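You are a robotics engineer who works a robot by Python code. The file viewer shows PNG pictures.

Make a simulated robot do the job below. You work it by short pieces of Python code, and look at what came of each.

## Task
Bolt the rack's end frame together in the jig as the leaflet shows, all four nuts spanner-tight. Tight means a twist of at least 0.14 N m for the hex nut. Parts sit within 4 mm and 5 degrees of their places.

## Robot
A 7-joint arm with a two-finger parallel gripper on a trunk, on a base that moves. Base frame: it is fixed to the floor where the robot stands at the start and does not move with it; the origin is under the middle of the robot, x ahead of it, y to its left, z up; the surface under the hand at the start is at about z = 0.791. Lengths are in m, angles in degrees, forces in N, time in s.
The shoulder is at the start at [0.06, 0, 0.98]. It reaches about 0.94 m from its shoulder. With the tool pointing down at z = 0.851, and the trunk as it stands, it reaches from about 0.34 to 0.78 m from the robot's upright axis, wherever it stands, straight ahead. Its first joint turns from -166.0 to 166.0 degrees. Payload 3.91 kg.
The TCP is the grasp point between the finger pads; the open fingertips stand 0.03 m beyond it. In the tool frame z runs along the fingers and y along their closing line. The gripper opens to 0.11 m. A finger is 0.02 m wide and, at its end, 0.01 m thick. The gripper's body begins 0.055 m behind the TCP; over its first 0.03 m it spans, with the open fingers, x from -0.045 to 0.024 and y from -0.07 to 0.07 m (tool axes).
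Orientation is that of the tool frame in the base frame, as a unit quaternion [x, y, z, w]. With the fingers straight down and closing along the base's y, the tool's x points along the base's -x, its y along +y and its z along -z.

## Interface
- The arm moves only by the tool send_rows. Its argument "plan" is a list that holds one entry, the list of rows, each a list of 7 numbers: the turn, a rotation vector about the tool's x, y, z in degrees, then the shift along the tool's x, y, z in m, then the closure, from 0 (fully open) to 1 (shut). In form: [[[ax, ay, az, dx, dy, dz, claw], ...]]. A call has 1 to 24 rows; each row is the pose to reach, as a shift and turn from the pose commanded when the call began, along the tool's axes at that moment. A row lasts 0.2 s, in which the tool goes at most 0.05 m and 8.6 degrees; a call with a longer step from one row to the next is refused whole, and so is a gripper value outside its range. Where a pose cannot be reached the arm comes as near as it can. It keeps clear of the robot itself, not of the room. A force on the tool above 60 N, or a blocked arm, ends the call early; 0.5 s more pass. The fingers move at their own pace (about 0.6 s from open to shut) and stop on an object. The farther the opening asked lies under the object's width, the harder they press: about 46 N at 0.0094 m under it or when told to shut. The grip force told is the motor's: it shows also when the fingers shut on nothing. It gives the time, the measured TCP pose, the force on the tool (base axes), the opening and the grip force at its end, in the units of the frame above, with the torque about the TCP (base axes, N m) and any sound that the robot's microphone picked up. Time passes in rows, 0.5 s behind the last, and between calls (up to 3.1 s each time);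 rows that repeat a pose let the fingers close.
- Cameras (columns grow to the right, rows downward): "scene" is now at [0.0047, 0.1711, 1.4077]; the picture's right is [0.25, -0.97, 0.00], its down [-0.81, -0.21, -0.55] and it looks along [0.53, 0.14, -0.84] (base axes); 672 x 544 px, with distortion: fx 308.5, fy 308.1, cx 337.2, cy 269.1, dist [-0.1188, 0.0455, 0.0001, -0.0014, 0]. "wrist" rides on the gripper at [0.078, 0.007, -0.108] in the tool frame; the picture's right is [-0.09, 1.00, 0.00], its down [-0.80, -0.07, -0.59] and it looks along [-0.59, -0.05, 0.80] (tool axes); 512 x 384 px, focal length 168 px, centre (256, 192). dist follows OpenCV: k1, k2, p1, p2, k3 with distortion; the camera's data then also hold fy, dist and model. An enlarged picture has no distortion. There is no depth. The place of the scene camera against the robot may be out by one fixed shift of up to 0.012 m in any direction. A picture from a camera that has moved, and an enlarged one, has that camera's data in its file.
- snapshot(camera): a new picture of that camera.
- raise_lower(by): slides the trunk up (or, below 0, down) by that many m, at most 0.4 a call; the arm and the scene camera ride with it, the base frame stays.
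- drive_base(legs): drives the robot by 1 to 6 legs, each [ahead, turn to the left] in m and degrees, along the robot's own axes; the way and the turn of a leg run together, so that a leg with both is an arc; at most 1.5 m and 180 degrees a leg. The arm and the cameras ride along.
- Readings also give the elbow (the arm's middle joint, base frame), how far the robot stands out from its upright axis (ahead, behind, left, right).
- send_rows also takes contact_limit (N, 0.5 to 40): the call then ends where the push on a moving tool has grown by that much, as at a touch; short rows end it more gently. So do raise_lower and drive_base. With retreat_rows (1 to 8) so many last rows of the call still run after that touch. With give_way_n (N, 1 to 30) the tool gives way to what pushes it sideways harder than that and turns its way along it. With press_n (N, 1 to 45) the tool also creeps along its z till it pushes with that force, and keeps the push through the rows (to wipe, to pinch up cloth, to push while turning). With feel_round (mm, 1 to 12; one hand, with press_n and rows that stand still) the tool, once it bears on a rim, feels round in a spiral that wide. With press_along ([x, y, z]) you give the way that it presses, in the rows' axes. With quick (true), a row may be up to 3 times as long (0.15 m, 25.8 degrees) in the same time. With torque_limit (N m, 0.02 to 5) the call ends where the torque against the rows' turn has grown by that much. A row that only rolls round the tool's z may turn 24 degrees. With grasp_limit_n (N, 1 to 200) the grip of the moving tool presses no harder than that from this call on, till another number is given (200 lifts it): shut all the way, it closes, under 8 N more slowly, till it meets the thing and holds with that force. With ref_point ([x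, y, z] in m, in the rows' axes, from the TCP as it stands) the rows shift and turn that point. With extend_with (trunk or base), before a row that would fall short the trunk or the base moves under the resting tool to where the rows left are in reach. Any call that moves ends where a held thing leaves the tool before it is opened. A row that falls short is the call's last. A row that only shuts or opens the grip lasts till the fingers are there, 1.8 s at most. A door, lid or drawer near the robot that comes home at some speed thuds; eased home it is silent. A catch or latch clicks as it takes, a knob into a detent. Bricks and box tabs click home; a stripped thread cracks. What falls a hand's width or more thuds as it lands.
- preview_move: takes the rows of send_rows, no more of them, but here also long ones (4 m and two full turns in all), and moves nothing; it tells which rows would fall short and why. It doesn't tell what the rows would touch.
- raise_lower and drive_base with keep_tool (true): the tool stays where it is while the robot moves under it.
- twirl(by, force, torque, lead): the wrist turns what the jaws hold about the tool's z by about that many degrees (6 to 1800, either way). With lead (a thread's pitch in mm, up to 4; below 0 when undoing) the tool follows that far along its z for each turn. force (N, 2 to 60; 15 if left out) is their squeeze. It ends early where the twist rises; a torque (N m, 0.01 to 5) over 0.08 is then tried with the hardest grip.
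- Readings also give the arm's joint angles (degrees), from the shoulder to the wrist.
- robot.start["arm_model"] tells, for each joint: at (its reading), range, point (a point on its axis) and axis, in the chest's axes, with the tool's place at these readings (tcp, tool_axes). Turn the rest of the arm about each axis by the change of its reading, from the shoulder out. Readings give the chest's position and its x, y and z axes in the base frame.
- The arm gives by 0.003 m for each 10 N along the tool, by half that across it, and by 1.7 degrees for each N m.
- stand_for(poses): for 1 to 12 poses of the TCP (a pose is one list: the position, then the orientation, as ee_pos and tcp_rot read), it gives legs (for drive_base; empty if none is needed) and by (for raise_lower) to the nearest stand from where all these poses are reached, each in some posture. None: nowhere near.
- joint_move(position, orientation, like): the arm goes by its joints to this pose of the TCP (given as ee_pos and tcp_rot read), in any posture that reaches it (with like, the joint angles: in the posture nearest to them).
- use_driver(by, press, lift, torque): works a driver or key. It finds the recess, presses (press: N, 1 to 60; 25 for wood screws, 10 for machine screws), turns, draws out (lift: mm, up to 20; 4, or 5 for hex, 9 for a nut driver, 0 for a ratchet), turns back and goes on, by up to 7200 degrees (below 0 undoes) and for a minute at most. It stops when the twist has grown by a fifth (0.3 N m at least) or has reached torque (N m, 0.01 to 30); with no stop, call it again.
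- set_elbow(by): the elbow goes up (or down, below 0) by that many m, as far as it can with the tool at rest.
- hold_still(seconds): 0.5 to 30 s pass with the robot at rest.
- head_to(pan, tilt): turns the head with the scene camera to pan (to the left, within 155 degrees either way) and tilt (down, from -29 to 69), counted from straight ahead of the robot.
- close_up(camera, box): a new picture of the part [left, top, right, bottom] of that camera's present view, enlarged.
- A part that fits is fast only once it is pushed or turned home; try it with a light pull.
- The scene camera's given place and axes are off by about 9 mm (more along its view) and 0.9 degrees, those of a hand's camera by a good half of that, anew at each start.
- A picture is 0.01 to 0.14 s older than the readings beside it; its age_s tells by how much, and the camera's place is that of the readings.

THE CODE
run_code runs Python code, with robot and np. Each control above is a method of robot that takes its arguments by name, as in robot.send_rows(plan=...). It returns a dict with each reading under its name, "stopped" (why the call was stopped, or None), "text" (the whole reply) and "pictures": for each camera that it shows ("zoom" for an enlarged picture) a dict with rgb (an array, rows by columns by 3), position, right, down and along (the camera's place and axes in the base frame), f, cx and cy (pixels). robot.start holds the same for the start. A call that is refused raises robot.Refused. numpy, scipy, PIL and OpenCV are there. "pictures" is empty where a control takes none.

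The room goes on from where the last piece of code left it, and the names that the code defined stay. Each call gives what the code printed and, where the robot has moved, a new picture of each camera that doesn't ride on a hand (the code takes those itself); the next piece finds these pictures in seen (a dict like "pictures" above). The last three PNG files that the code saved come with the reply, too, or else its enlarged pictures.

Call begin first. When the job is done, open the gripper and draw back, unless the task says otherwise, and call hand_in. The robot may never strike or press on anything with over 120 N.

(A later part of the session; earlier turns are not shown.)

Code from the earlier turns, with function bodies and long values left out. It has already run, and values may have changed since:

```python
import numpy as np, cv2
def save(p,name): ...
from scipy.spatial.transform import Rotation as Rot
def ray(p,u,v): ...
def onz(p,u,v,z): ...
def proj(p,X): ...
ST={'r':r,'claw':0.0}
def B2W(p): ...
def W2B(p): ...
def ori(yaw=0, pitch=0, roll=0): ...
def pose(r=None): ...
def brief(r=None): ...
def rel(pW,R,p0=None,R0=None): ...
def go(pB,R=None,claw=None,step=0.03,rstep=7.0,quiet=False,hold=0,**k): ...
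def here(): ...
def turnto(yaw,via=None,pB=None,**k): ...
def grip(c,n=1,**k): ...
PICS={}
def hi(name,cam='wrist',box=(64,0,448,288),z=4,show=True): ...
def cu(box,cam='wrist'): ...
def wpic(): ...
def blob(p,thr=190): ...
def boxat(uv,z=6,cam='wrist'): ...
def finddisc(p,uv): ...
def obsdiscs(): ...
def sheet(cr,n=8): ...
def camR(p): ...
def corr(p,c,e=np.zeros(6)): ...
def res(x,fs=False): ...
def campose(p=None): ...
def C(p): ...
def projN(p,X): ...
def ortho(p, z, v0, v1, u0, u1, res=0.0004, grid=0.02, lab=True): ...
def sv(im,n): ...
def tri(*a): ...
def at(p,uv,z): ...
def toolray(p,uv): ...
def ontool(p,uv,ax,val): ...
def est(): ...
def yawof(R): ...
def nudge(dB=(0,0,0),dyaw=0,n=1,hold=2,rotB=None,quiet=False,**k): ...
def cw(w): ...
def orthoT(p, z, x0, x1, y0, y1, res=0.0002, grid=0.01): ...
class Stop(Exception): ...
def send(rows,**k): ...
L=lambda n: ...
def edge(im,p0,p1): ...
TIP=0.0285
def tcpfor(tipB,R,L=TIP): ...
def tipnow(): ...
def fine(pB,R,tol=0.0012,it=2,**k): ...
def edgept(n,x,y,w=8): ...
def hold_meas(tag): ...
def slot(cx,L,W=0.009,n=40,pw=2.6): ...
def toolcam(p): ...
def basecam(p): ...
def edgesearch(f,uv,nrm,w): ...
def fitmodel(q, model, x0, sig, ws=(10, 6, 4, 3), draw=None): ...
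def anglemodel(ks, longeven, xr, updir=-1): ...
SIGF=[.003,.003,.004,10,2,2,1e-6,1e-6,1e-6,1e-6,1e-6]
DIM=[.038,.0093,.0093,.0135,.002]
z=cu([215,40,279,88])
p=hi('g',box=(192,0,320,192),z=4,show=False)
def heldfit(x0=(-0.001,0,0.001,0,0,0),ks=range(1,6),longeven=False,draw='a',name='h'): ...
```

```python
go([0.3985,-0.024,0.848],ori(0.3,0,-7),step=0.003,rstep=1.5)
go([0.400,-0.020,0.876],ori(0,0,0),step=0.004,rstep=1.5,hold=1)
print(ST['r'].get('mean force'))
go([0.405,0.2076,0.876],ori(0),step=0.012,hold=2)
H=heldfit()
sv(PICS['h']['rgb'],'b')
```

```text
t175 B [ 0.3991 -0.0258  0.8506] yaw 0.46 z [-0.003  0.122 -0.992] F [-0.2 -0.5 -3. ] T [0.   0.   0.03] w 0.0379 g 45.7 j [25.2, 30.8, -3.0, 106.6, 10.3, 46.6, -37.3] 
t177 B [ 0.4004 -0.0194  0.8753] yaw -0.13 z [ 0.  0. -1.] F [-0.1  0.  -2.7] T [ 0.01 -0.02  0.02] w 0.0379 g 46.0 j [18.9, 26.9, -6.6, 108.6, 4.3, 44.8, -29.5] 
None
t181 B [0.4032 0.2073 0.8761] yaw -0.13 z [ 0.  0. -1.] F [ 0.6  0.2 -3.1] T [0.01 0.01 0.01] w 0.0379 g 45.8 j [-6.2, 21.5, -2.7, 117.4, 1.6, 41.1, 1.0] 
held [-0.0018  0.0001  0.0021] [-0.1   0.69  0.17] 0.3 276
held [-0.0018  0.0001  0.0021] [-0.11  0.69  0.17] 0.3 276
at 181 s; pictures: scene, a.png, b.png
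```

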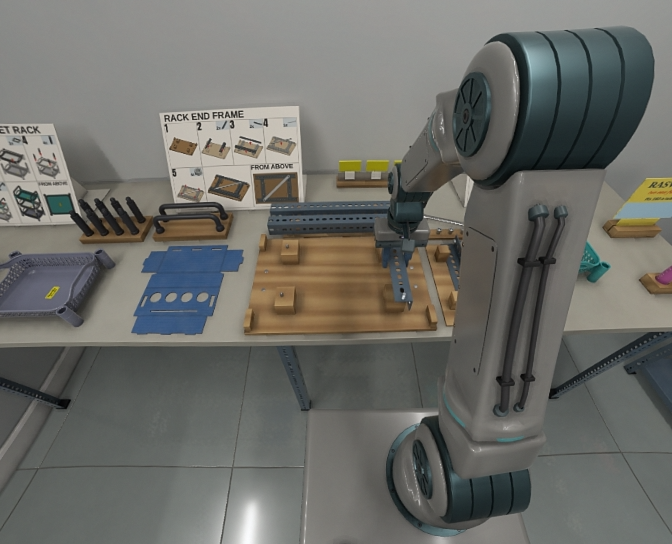

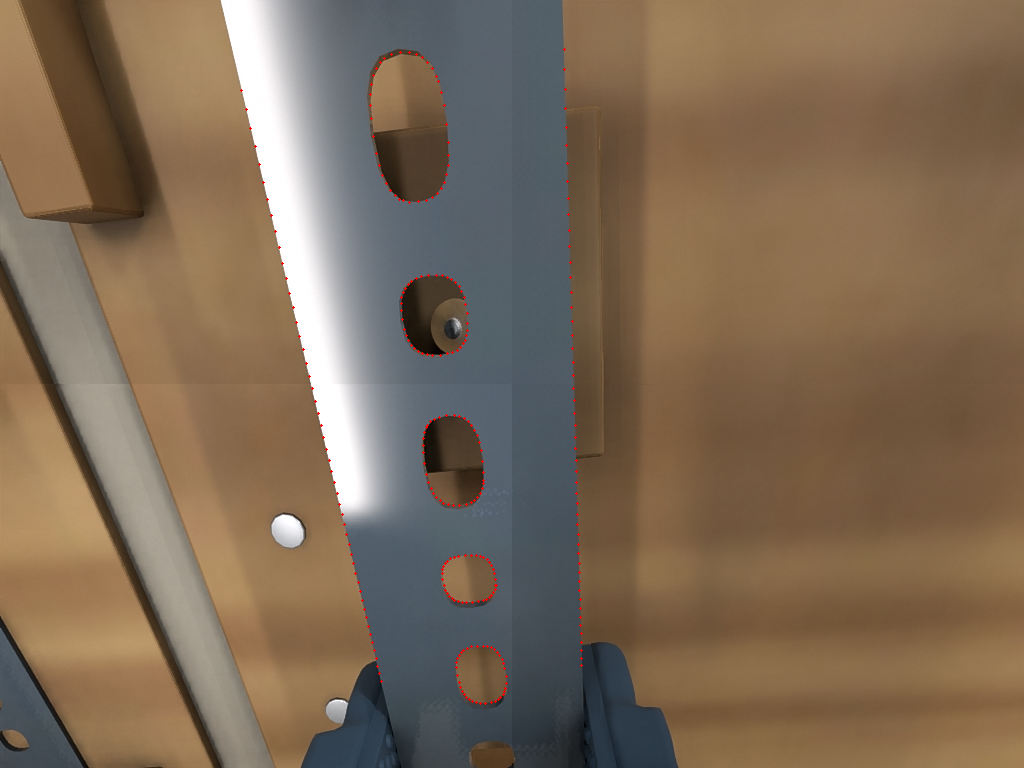

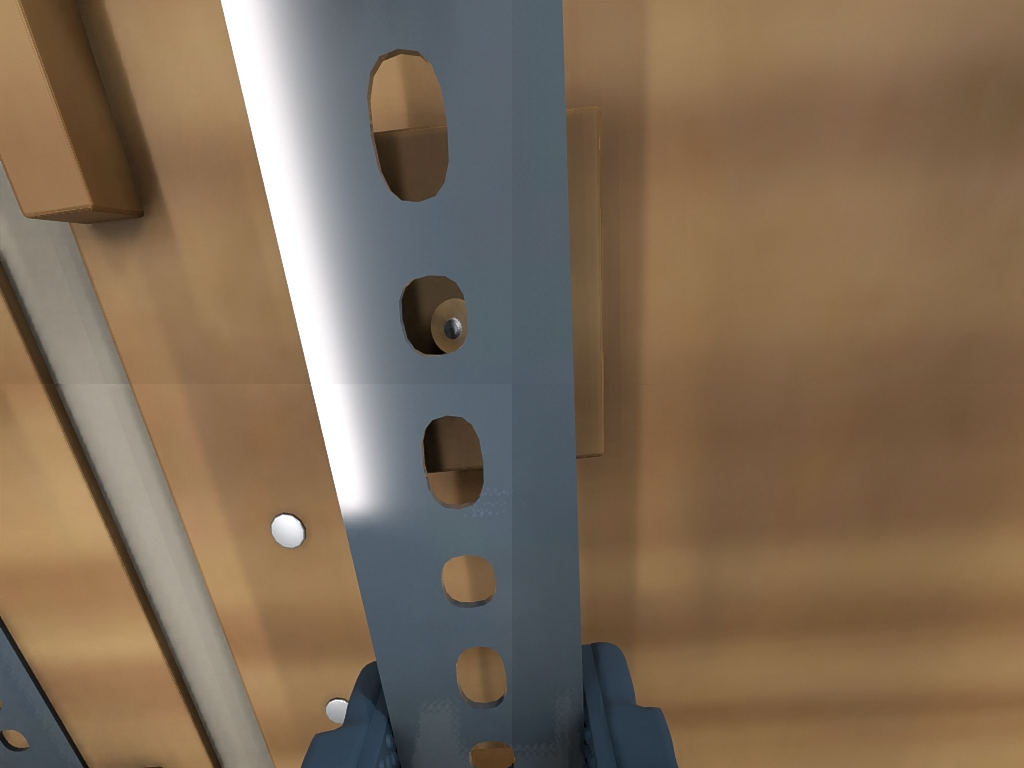

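```python
def partpt(p,H,xl):
    p=C(p); R=Rot.from_rotvec(H[3:6],degrees=True)
    return W2B(p['tp']+p['tR'].apply(H[:3]+R.apply([xl,0,0])))
p=PICS['h']
print('pin',at(p,(453,328),0.8425),'hole',partpt(p,H,0.076).round(4),'far hole',partpt(p,H,-0.076).round(4))
print('discs',at(p,(288,530),0.7948),at(p,(337,711),0.7948))
d=at(p,(453,328),0.8425)-partpt(p,H,0.076)
nudge([d[0],d[1],-0.026],n=8,hold=2,contact_limit=4)
p=hi('h',box=(128,0,384,192),z=4)
print(partpt(p,H,0.076).round(4),'far hole',partpt(p,H,-0.076).round(4))
```

```text
pin [0.3328 0.2084 0.8425] hole [0.3295 0.2084 0.8753] far hole [0.4815 0.208  0.8737]
discs [0.3784 0.1516 0.7948] [0.4384 0.1507 0.7948]
t184 B [0.4062 0.2077 0.8489] yaw -0.13 z [ 0.  0. -1.] F [ 0.6 -0.1 -3.2] T [ 0.01 -0.   -0.01] w 0.0379 g 46.4 j [-6.1, 24.7, -2.5, 117.9, 1.8, 37.3, 0.8] 
[0.3301 0.2082 0.8468] far hole [0.4821 0.2079 0.845 ]
at 184 s; pictures: scene, h.png
```

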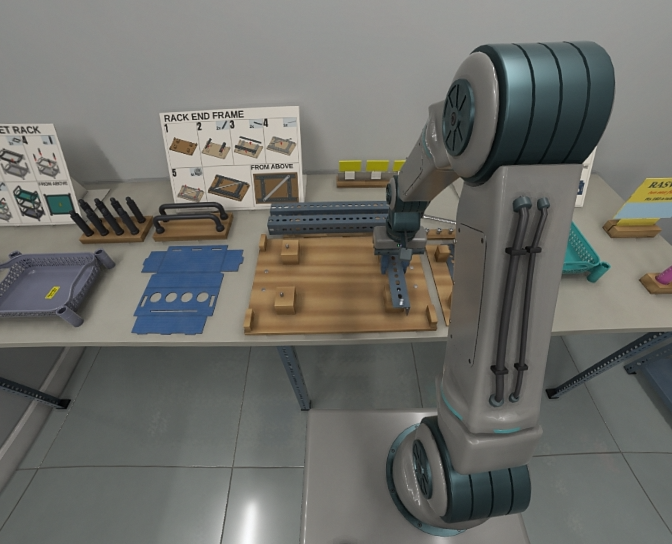

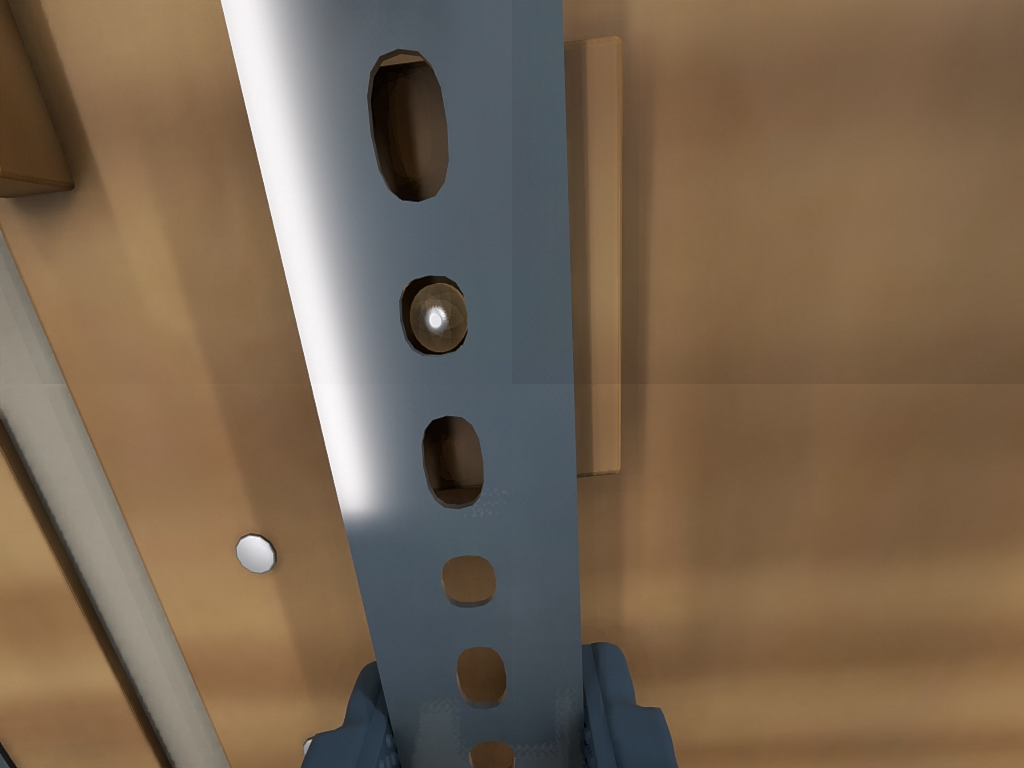

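```python
r=nudge([0,0,-0.015],n=12,hold=2,contact_limit=8)
p=hi('h',box=(128,0,384,192),z=4)
print(partpt(p,H,0.076).round(4),'far hole',partpt(p,H,-0.076).round(4))
ST['r']=robot.hold_still(seconds=1); brief(); print(ST['r'].get('mean force'))
def sc(ptB,z=5,name=None):
    s_=robot.snapshot(camera='scene')['pictures']['scene']; uv=proj(s_,B2W(ptB)); p=cu(boxat(uv,z,'scene'),'scene')
    if name: save(p,name+'.png')
    return p
sc([0.4067,0.2076,0.836],5,'b');
```

```text
t187 B [0.4067 0.207  0.8379] yaw -0.13 z [ 0.  0. -1.] F [-1.3 -1.2  4.1] T [-0.03  0.    0.02] w 0.0379 g 46.6 j [-6.1, 26.3, -2.5, 118.0, 1.8, 35.6, 0.8] 
[0.3321 0.2084 0.8371] far hole [0.4841 0.208  0.8357]
t188 B [0.4067 0.207  0.8379] yaw -0.13 z [ 0.  0. -1.] F [-1.  -2.6  2.2] T [0.   0.02 0.  ] w 0.0379 g 45.7 j [-6.1, 26.3, -2.5, 118.0, 1.8, 35.6, 0.8] 
[-0.4, -1.91, 2.4]
at 188 s; pictures: scene, h.png, b.png
```

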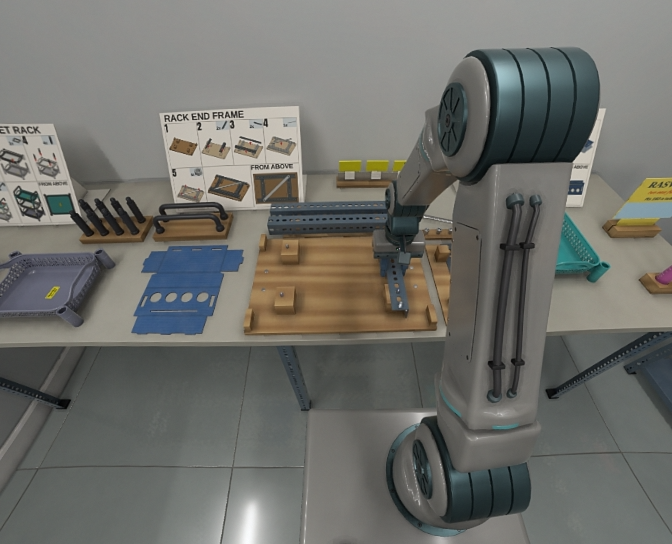

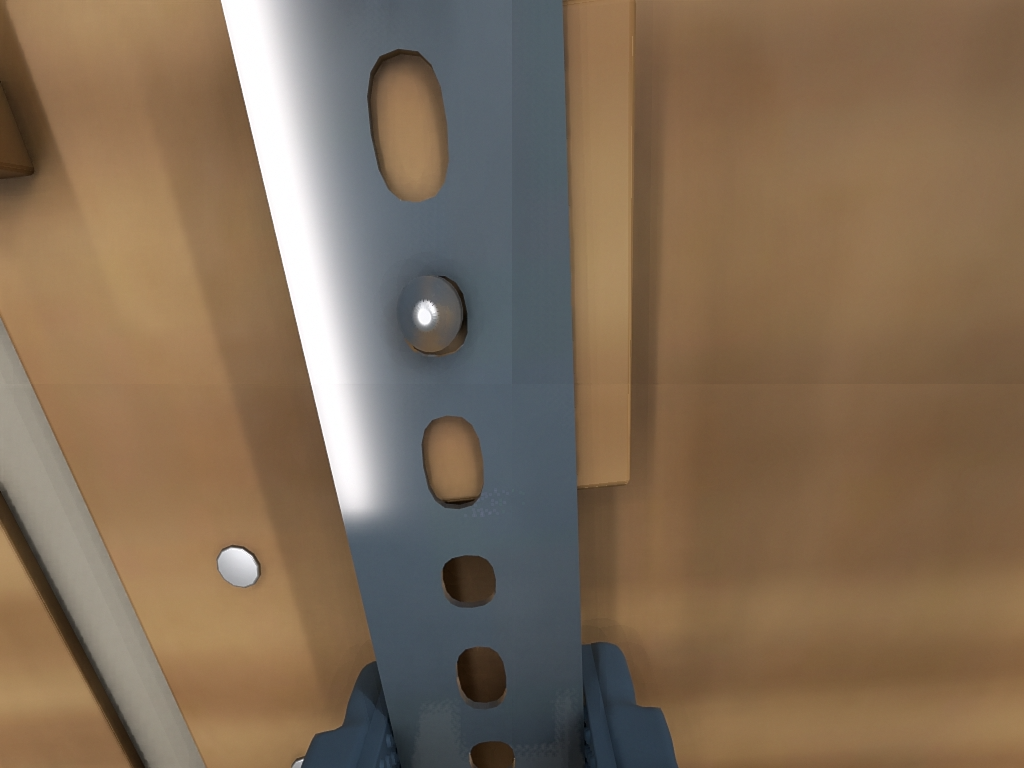

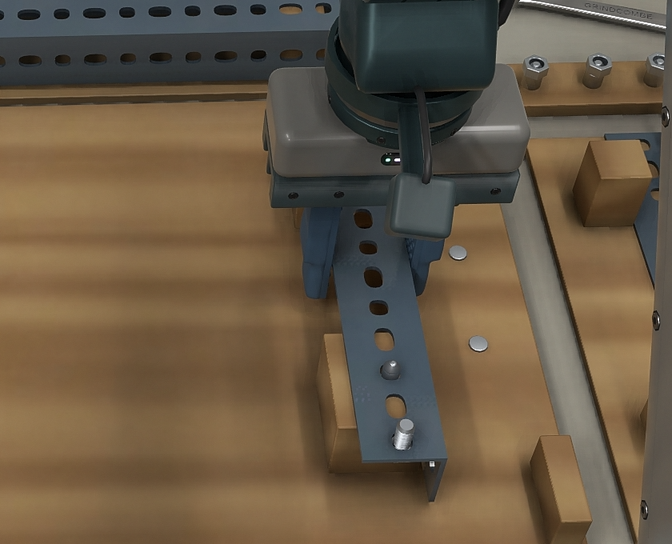

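```python
nudge([0,0,0.001],hold=1)
grip(cw(0.052),n=3)
nudge([0,0,0.07],n=6,hold=0)
go([0.42,0.2076,0.97],ori(0),claw=cw(0.09),hold=1)
p=hi('r1',box=(128,0,384,192),z=4)
x,e,n=fitmodel(basecam(p),anglemodel([-5,-3,-2,-1,0,1,2,3,5],False,(-0.1,0.1),1),[0.4067,0.2076,0.836,0,0,0]+DIM,SIGF,ws=(10,5,3,2),draw='r1')
print(x[:3].round(4),x[3:6].round(2),e,n)
go([0.42,0.01,0.95],ori(0),hold=1)
p=hi('a1',box=(128,0,384,192),z=4)
sv(np.hstack([ortho(p,0.7885,0.27,0.53,-0.06,0.10,res=0.0003,grid=0.01),ortho(p,0.8245,0.27,0.53,-0.06,0.10,res=0.0003,grid=0.01)]),'a')
```

```text
t188 B [0.4067 0.207  0.8379] yaw -0.13 z [ 0.  0. -1.] F [-1.6 -1.3  0. ] T [-0.02 -0.07 -0.06] w 0.0379 g 46.4 j [-6.1, 26.2, -2.5, 118.1, 1.8, 35.6, 0.8] 
t189 B [0.4062 0.2077 0.8355] yaw -0.13 z [ 0.  0. -1.] F [ 0.3  0.1 -0.2] T [ 0.    0.01 -0.03] w 0.052 g 0.1 j [-6.1, 26.3, -2.5, 118.3, 1.8, 35.4, 0.9] 
t191 B [0.4074 0.2076 0.907 ] yaw -0.13 z [ 0.002 -0.    -1.   ] F [ 0.2 -0.1  0.6] T [ 0.02 -0.    0.02] w 0.052 g 0.1 j [-6.3, 18.9, -2.8, 115.0, 1.2, 46.0, 1.3] 
t192 B [0.4187 0.2082 0.9698] yaw -0.13 z [ 0.002 -0.    -1.   ] F [-0.3 -0.1 -0.6] T [ 0.04  0.   -0.02] w 0.0899 g 0.1 j [-6.4, 15.2, -2.8, 108.3, 0.8, 56.3, 1.7] 
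[0.4073 0.2078 0.8358] [ 0.44  0.58 -0.2 ] 0.18310517587342215 448
t194 B [0.423  0.0114 0.9505] yaw -0.13 z [ 0.  0. -1.] F [ 0.9 -0.2  0. ] T [-0.02 -0.03 -0.02] w 0.0899 g 0.1 j [11.3, 22.0, -10.8, 102.3, 5.0, 56.1, -25.8]
at 194 s; pictures: scene, r1.png, a1.png, a.png
```

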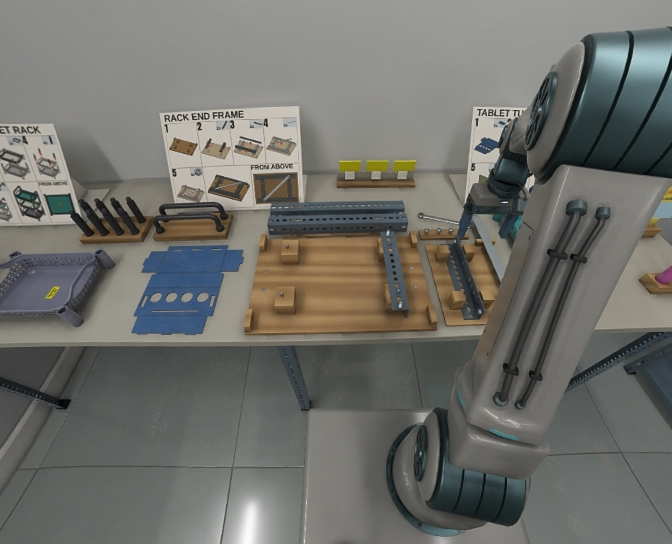

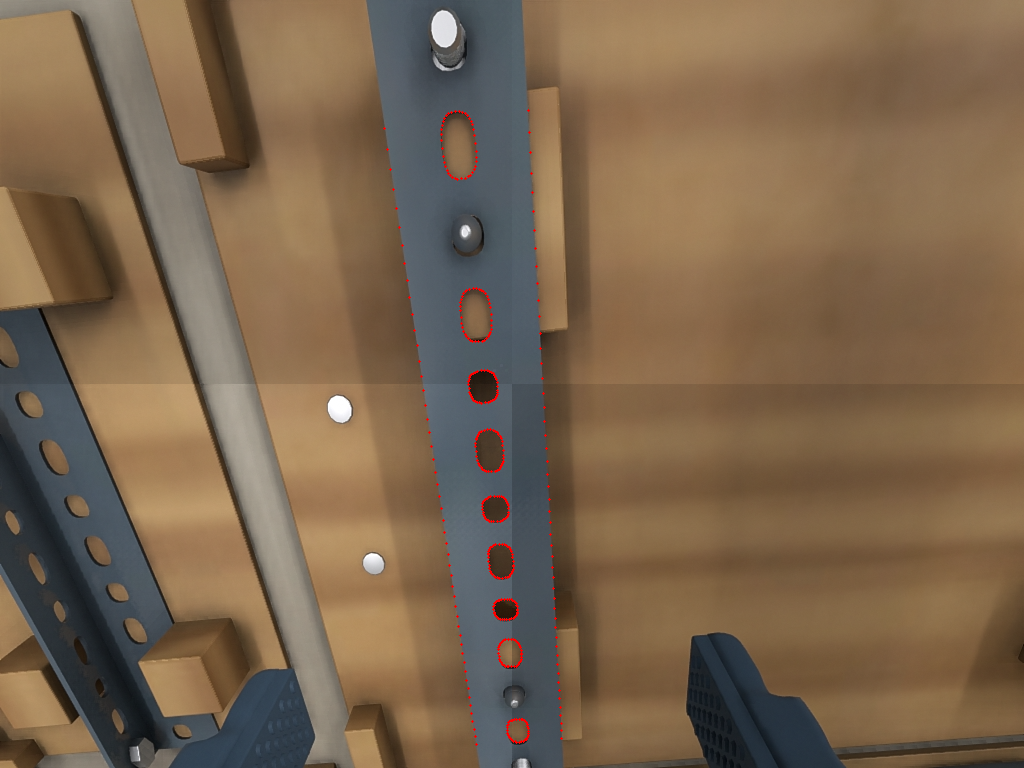

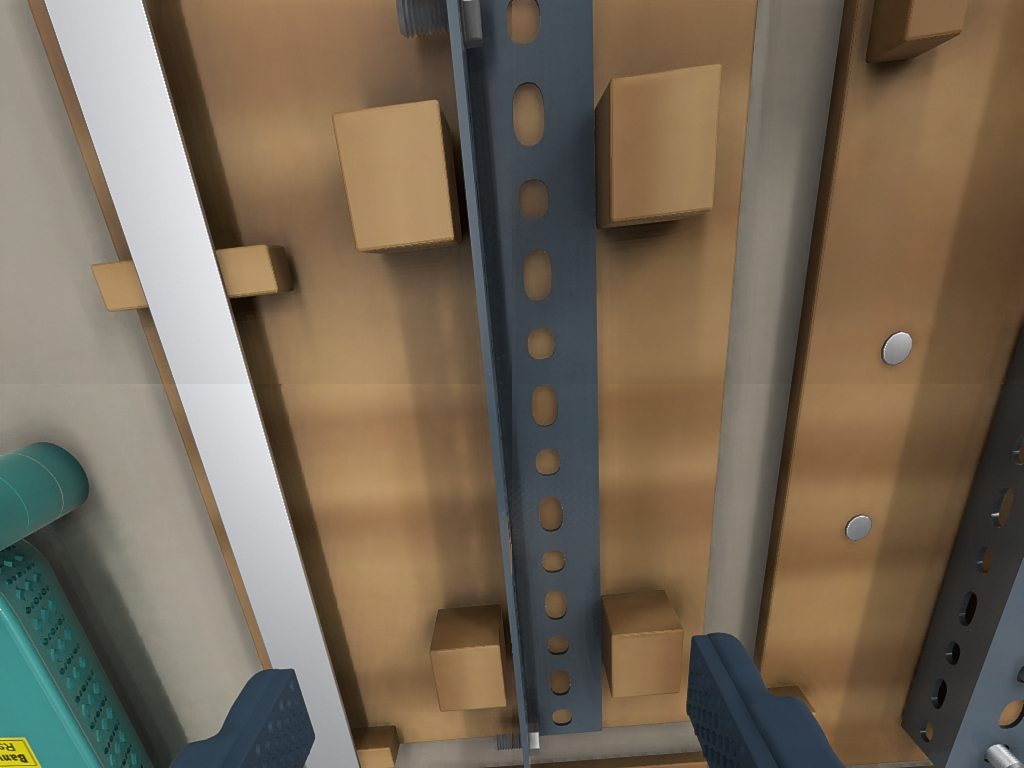

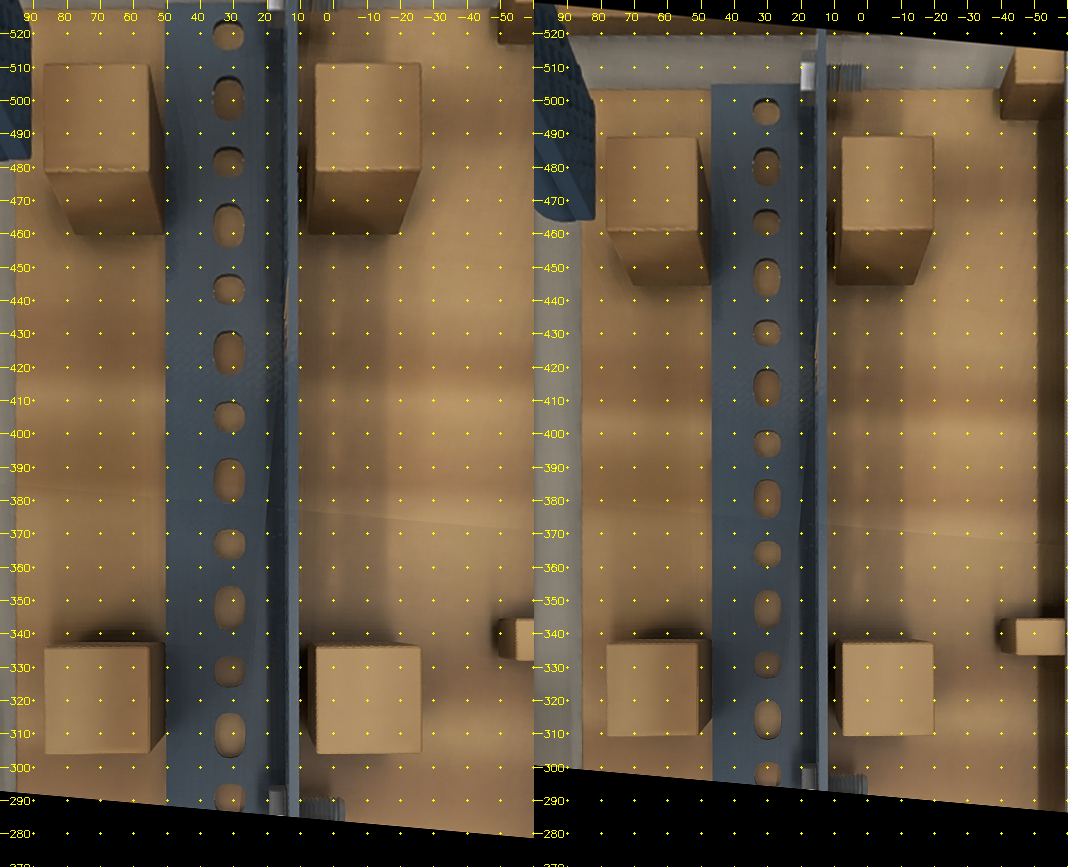

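```python
R=ori(0)
go([0.4035,0.0132,0.875],R,claw=cw(0.016),step=0.015,hold=2)
fine([0.4035,0.0132,0.865],R,tol=0.001)
p=hi('g',box=(192,96,320,192),z=4)
r=nudge(np.array([0.4035,0.0132,0.8245-0.016+TIP])-est()[0],n=10,contact_limit=4)
print(tipnow())
PIV=np.array([0,0.037,0.0505])
def pivpose(pivB,phi):
    R=ori(0,0,phi); return np.array(pivB)-W2B(R.apply(PIV)),R
rows=[]
for phi in (10,20,30,40,52):
    pB,R=pivpose([0.4035,0.04,0.79],phi); a,d=rel(B2W(pB),R); rows.append([*a,*d,ST['claw']])
print(robot.preview_move(plan=[[list(map(float,x)) for x in rows]])['text'])
if not r['stopped']:
    grip(1.0,n=4)
    p=hi('g0',box=(192,96,320,192),z=4)
```

```text
t196 B [0.4019 0.0124 0.8763] yaw 0.21 z [-0.002  0.    -1.   ] F [ 0.1 -0.2  1. ] T [ 0.    0.02 -0.01] w 0.0155 g 0.0 j [12.7, 25.9, -10.0, 110.6, 6.1, 44.2, -28.0] 
fine err mm [-0.1 -0.5  1.9] deg [-0.01  0.16  0.29]
t200 B [0.404  0.0133 0.8361] yaw 0.21 z [-0.002  0.    -1.   ] F [ 0.3 -0.7 -0.6] T [0.   0.03 0.01] w 0.0155 g 0.1 j [13.0, 30.0, -9.1, 111.6, 7.1, 39.0, -28.4] 
[0.40396458 0.01402173 0.80757845]
every row is in reach
t201 B [0.404  0.0126 0.8375] yaw 0.21 z [-0.002  0.    -1.   ] F [-0.8 -1.1  0.2] T [-0.01 -0.01 -0.06] w 0.0023 g 46.3 j [13.0, 30.1, -9.1, 111.6, 7.1, 39.0, -28.3]
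at 201 s; pictures: scene, g.png, g0.png
```

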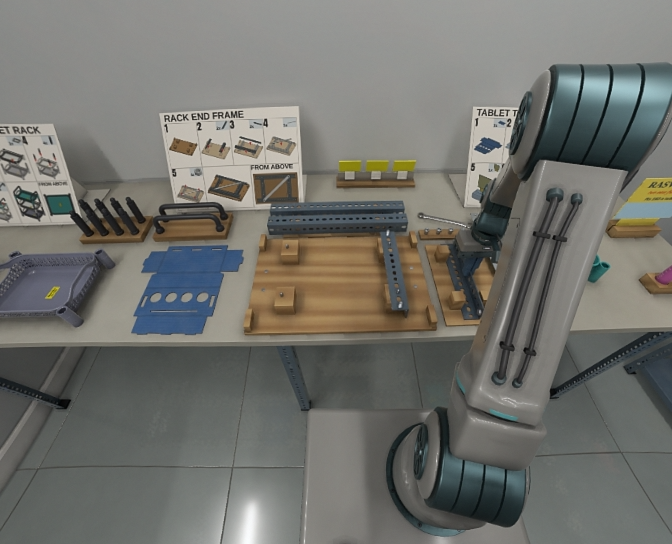

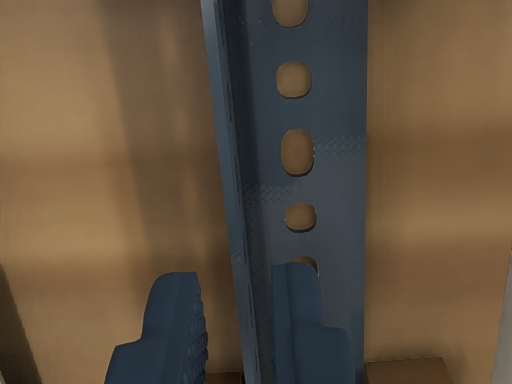

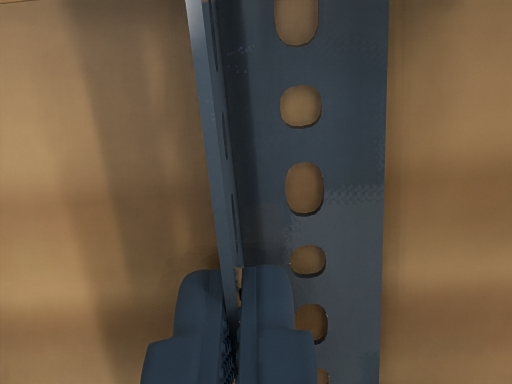

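```python
for uv in [(297,15),(301,106),(305,188),(307,260)]: print(ontool('g0',uv,2,0.048))
print(ontool('g0',(386,100),2,0.048))
nudge([0,-0.0012,0.005],n=3,hold=2); print(ST['r'].get('mean force'))
def path(poses,claw=None,hold=1,**k):
    claw=ST['claw'] if claw is None else claw
    p0,R0=est(); p0=B2W(p0)
    rows=[[*np.r_[rel(B2W(pB),R,p0,R0)],claw] for pB,R in poses]
    r=send(rows+[rows[-1]]*hold,**k); brief(); return r
def pivnow():
    e,R=est(); return e+W2B(R.apply(PIV))
print(pivnow())
ph=np.linspace(0,52,21)[1:]
r=path([pivpose([0.4035,max(0.0125+0.038*np.cos(np.radians(f))-0.001,0.0365),0.7925],f) for f in ph],hold=2,contact_limit=8)
print(pivnow(),r.get('mean force'))
p=hi('g',box=(128,0,384,192),z=4)
sc([0.40,0.04,0.83],4,'b');
```

```text
[0.0561 0.0182 0.048 ]
[0.0379 0.0181 0.048 ]
[0.019  0.0181 0.048 ]
[-0.0001  0.0177  0.048 ]
[0.0375 0.0371 0.048 ]
t202 B [0.4035 0.013  0.84  ] yaw 0.21 z [-0.002 -0.002 -1.   ] F [-0.5 -0.3 -3.8] T [-0.09 -0.02 -0.05] w 0.0023 g 46.3 j [13.0, 29.6, -9.2, 111.7, 6.9, 39.4, -28.2] 
[-0.21, -0.47, -3.98]
[0.40331839 0.04991919 0.78966211]
t207 B [0.4036 0.0531 0.8534] yaw 0.08 z [-0.    -0.788 -0.616] F [ 1.  -0.1 -4.1] T [ 0.09 -0.    0.01] w 0.0023 g 46.4 j [-44.2, 46.0, -49.6, 119.4, -34.7, 34.6, 32.6] 
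[0.40369291 0.03608461 0.79369006] [0.13, 0.03, -3.12]
at 207 s; pictures: scene, g.png, b.png
```

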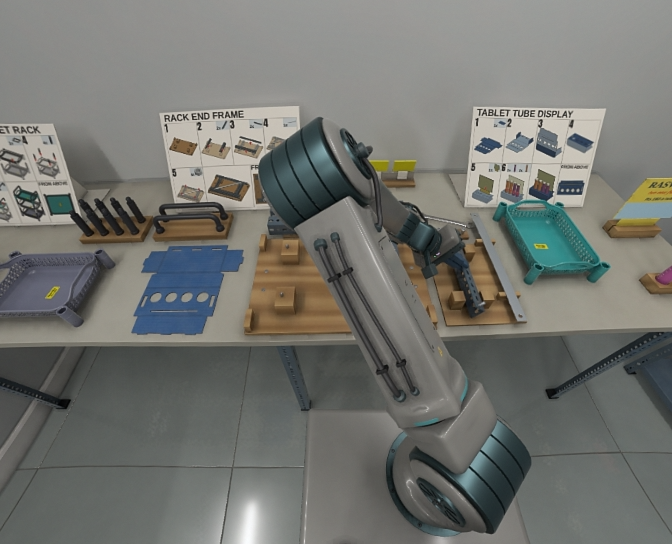

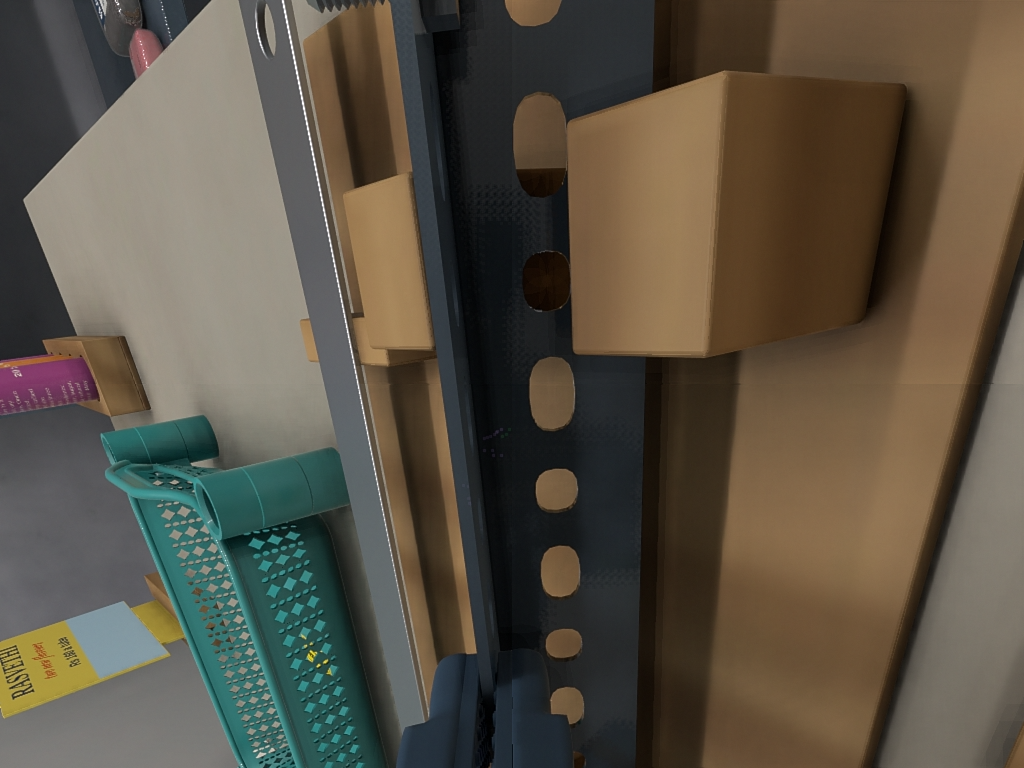

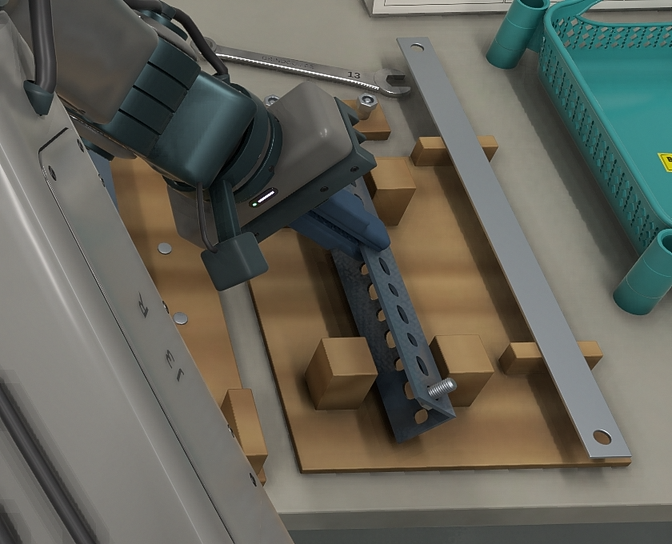

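```python
r=nudge([0,0,-0.010],n=12,hold=2,contact_limit=3.5)
ST['r']=robot.hold_still(seconds=1); brief(); print(pivnow(),ST['r'].get('mean force'))
p=hi('g',box=(128,0,384,192),z=4)
print(at(p,(645,450),0.7865),at(p,(652,50),0.7865), 'block',at(p,(573,353),0.8263),at(p,(706,357),0.8263))
```

```text
t210 B [0.4039 0.0539 0.8455] yaw 0.18 z [ 0.001 -0.788 -0.616] F [ 0.8  0.2 -4.4] T [0.12 0.01 0.  ] w 0.0023 g 45.9 j [-44.0, 47.0, -49.1, 119.3, -34.5, 33.9, 33.1] STOP: stopped in row 13: the force on the tool changed by as much as was asked; the commanded pose now lies on the row's line, as far along as the tool got
t211 B [0.4039 0.0538 0.8455] yaw 0.08 z [-0.    -0.788 -0.616] F [ 0.1  0.1 -3. ] T [0.08 0.03 0.  ] w 0.0023 g 45.8 j [-44.0, 47.0, -49.1, 119.3, -34.5, 33.9, 33.1] 
[0.40372965 0.03657993 0.78641125] [-0.2, 0.02, -3.09]
[0.3598 0.0365 0.7865] [0.2979 0.0356 0.7865] block [0.3362 0.0581 0.8263] [0.3362 0.0833 0.8263]
at 211 s; pictures: scene, g.png
```

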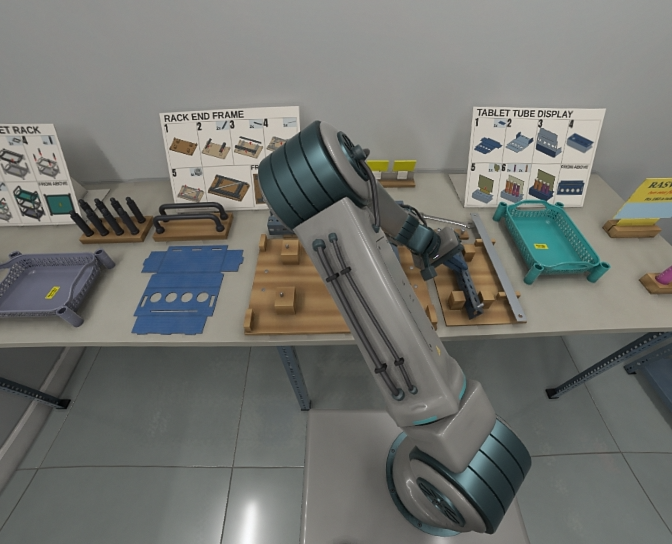

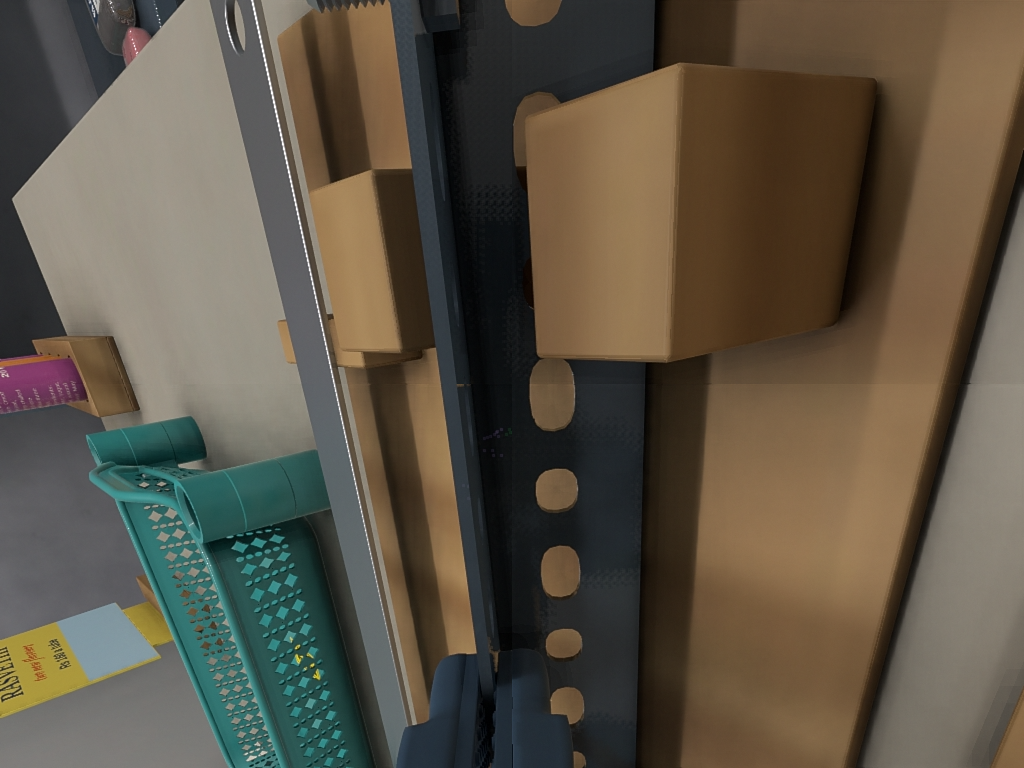

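```python
print('block',at(p,(537,357),0.8263),at(p,(668,360),0.8263))
P0=pivnow(); RT=ori(0,0,52)
def Fpos(phi,s_=0.022):
    f=np.radians(phi); n=np.array([0,-np.cos(f),np.sin(f)]); t=np.array([0,np.sin(f),np.cos(f)])
    return P0+0.038*n+s_*t
def tcpF(F,w): return F-W2B(RT.apply([0,-w/2,TIP]))
print(tcpF(Fpos(52),0.0023),est()[0])
path([(tcpF(Fpos(52),0.006),RT)],claw=cw(0.006),hold=3)
p=hi('g0',box=(192,0,320,192),z=4,show=False)
path([(tcpF(Fpos(f),0.006),RT) for f in (54,56,58)],claw=cw(0.006),hold=1,contact_limit=6)
path([(tcpF(Fpos(f),0.0105),RT) for f in (58,60,62,64,66)],claw=cw(0.0105),hold=2,contact_limit=6)
p=hi('g',box=(192,0,320,192),z=4,show=False)
sv(np.hstack([PICS['g0']['rgb'],PICS['g']['rgb']]),'a')
sc([0.36,0.04,0.83],6,'b');
```

```text
block [0.3369 0.0494 0.8263] [0.3367 0.077  0.8263]
[0.40372965 0.05368735 0.84654035] [0.40377566 0.05367603 0.8466356 ]
t212 B [0.4037 0.0538 0.8462] yaw 0.18 z [ 0.001 -0.788 -0.616] F [ 0.7 -0.3  0.4] T [-0.   -0.01  0.01] w 0.0068 g 0.5 j [-44.0, 47.1, -49.0, 119.2, -34.4, 34.0, 33.2] 
t213 B [0.4036 0.0594 0.8453] yaw 0.08 z [-0.    -0.792 -0.61 ] F [ 0.5 -1.1  4.5] T [-0.1  -0.    0.01] w 0.0073 g 1.7 j [-44.6, 47.3, -48.9, 119.2, -34.2, 34.5, 33.6] 
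t214 B [0.4044 0.0674 0.8413] yaw -0.49 z [-0.003 -0.784 -0.621] F [ 0.7 -0.3  0.1] T [-0.02 -0.02  0.03] w 0.0102 g 1.4 j [-44.8, 47.1, -48.2, 118.9, -33.2, 35.1, 34.0]
at 214 s; pictures: scene, a.png, b.png
```

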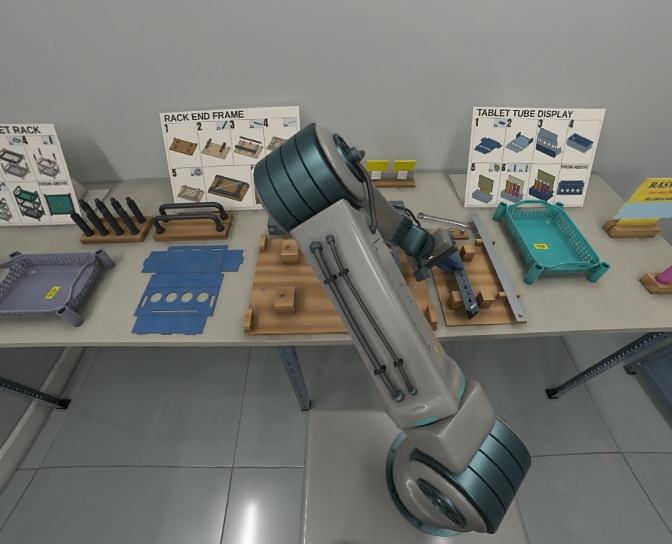

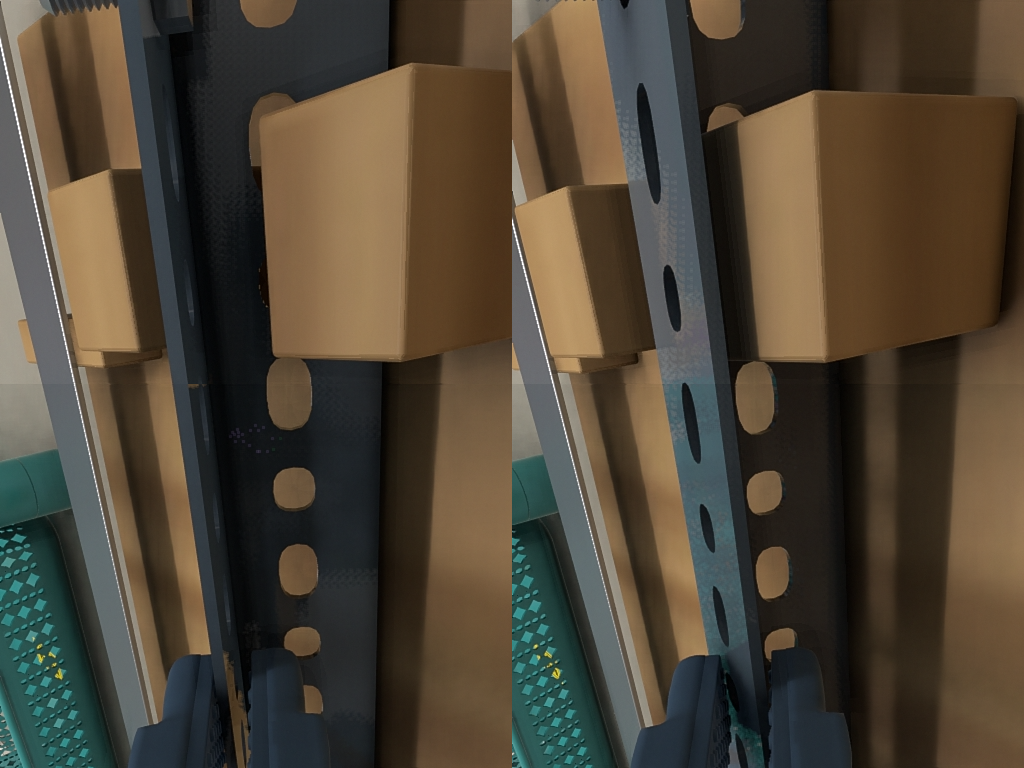

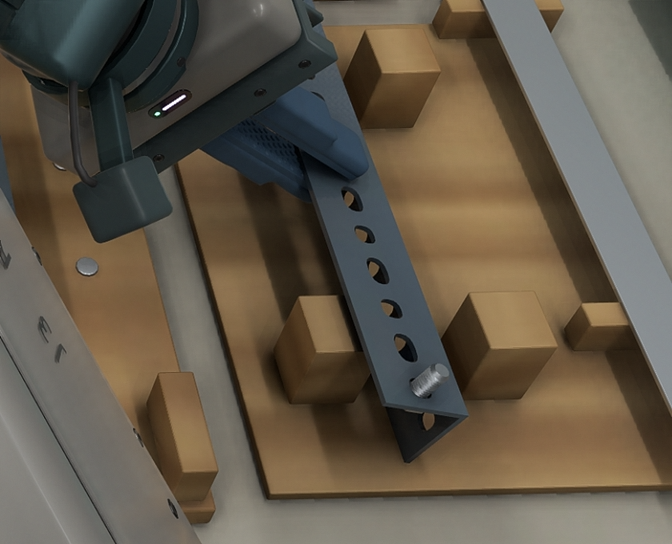

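```python
path([(tcpF(Fpos(f),0.016),RT) for f in (66,66,68,70,72,74,76,78)],claw=cw(0.016),hold=2,contact_limit=5)
p=hi('g',box=(192,0,320,192),z=4)
sc([0.36,0.04,0.83],6,'b');
```

```text
t216 B [0.4019 0.0777 0.8399] yaw 0.14 z [ 0.002 -0.791 -0.611] F [ 0.8 -1.4  2. ] T [-0.09 -0.06  0.02] w 0.0167 g 1.0 j [-46.3, 47.5, -47.9, 119.1, -33.2, 36.0, 34.6]
at 216 s; pictures: scene, g.png, b.png
```

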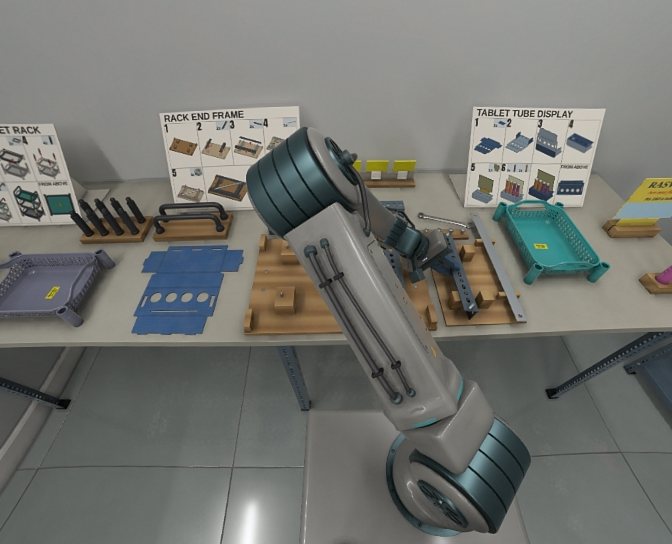

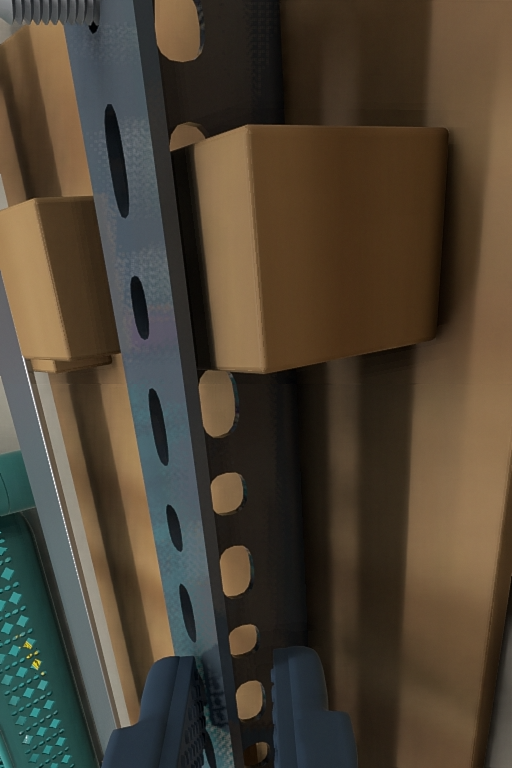

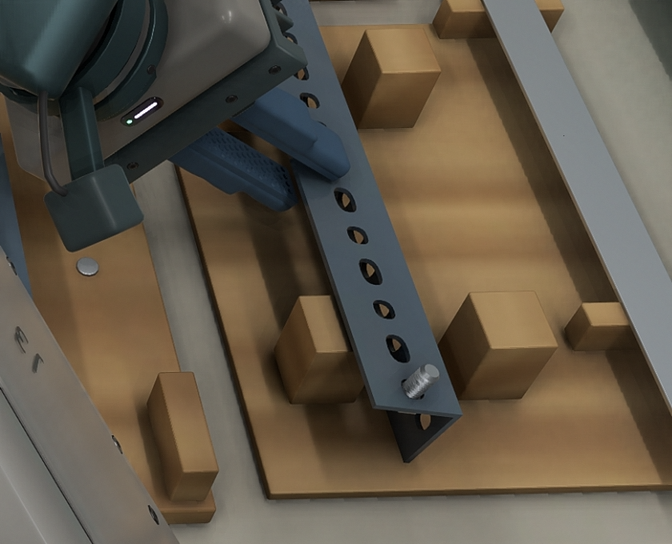

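```python
grip(cw(0.026),n=4)
ST['r']=robot.hold_still(seconds=1); brief(); print(ST['r'].get('mean force'))
p=hi('g',box=(192,0,320,192),z=4)
sc([0.36,0.04,0.83],6,'b');
```

```text
t218 B [0.4021 0.0782 0.8394] yaw 0.23 z [ 0.003 -0.787 -0.617] F [-0.1  0.2 -0.1] T [0.   0.01 0.03] w 0.0257 g 0.0 j [-46.1, 47.3, -47.7, 119.1, -32.9, 35.8, 34.4] 
t219 B [0.4021 0.0781 0.8394] yaw 0.23 z [ 0.003 -0.787 -0.617] F [ 0.8 -0.7  0. ] T [-0.05  0.02  0.01] w 0.0257 g 0.0 j [-46.1, 47.3, -47.7, 119.1, -32.9, 35.8, 34.4] 
[-0.09, 0.07, -0.17]
at 219 s; pictures: scene, g.png, b.png
```

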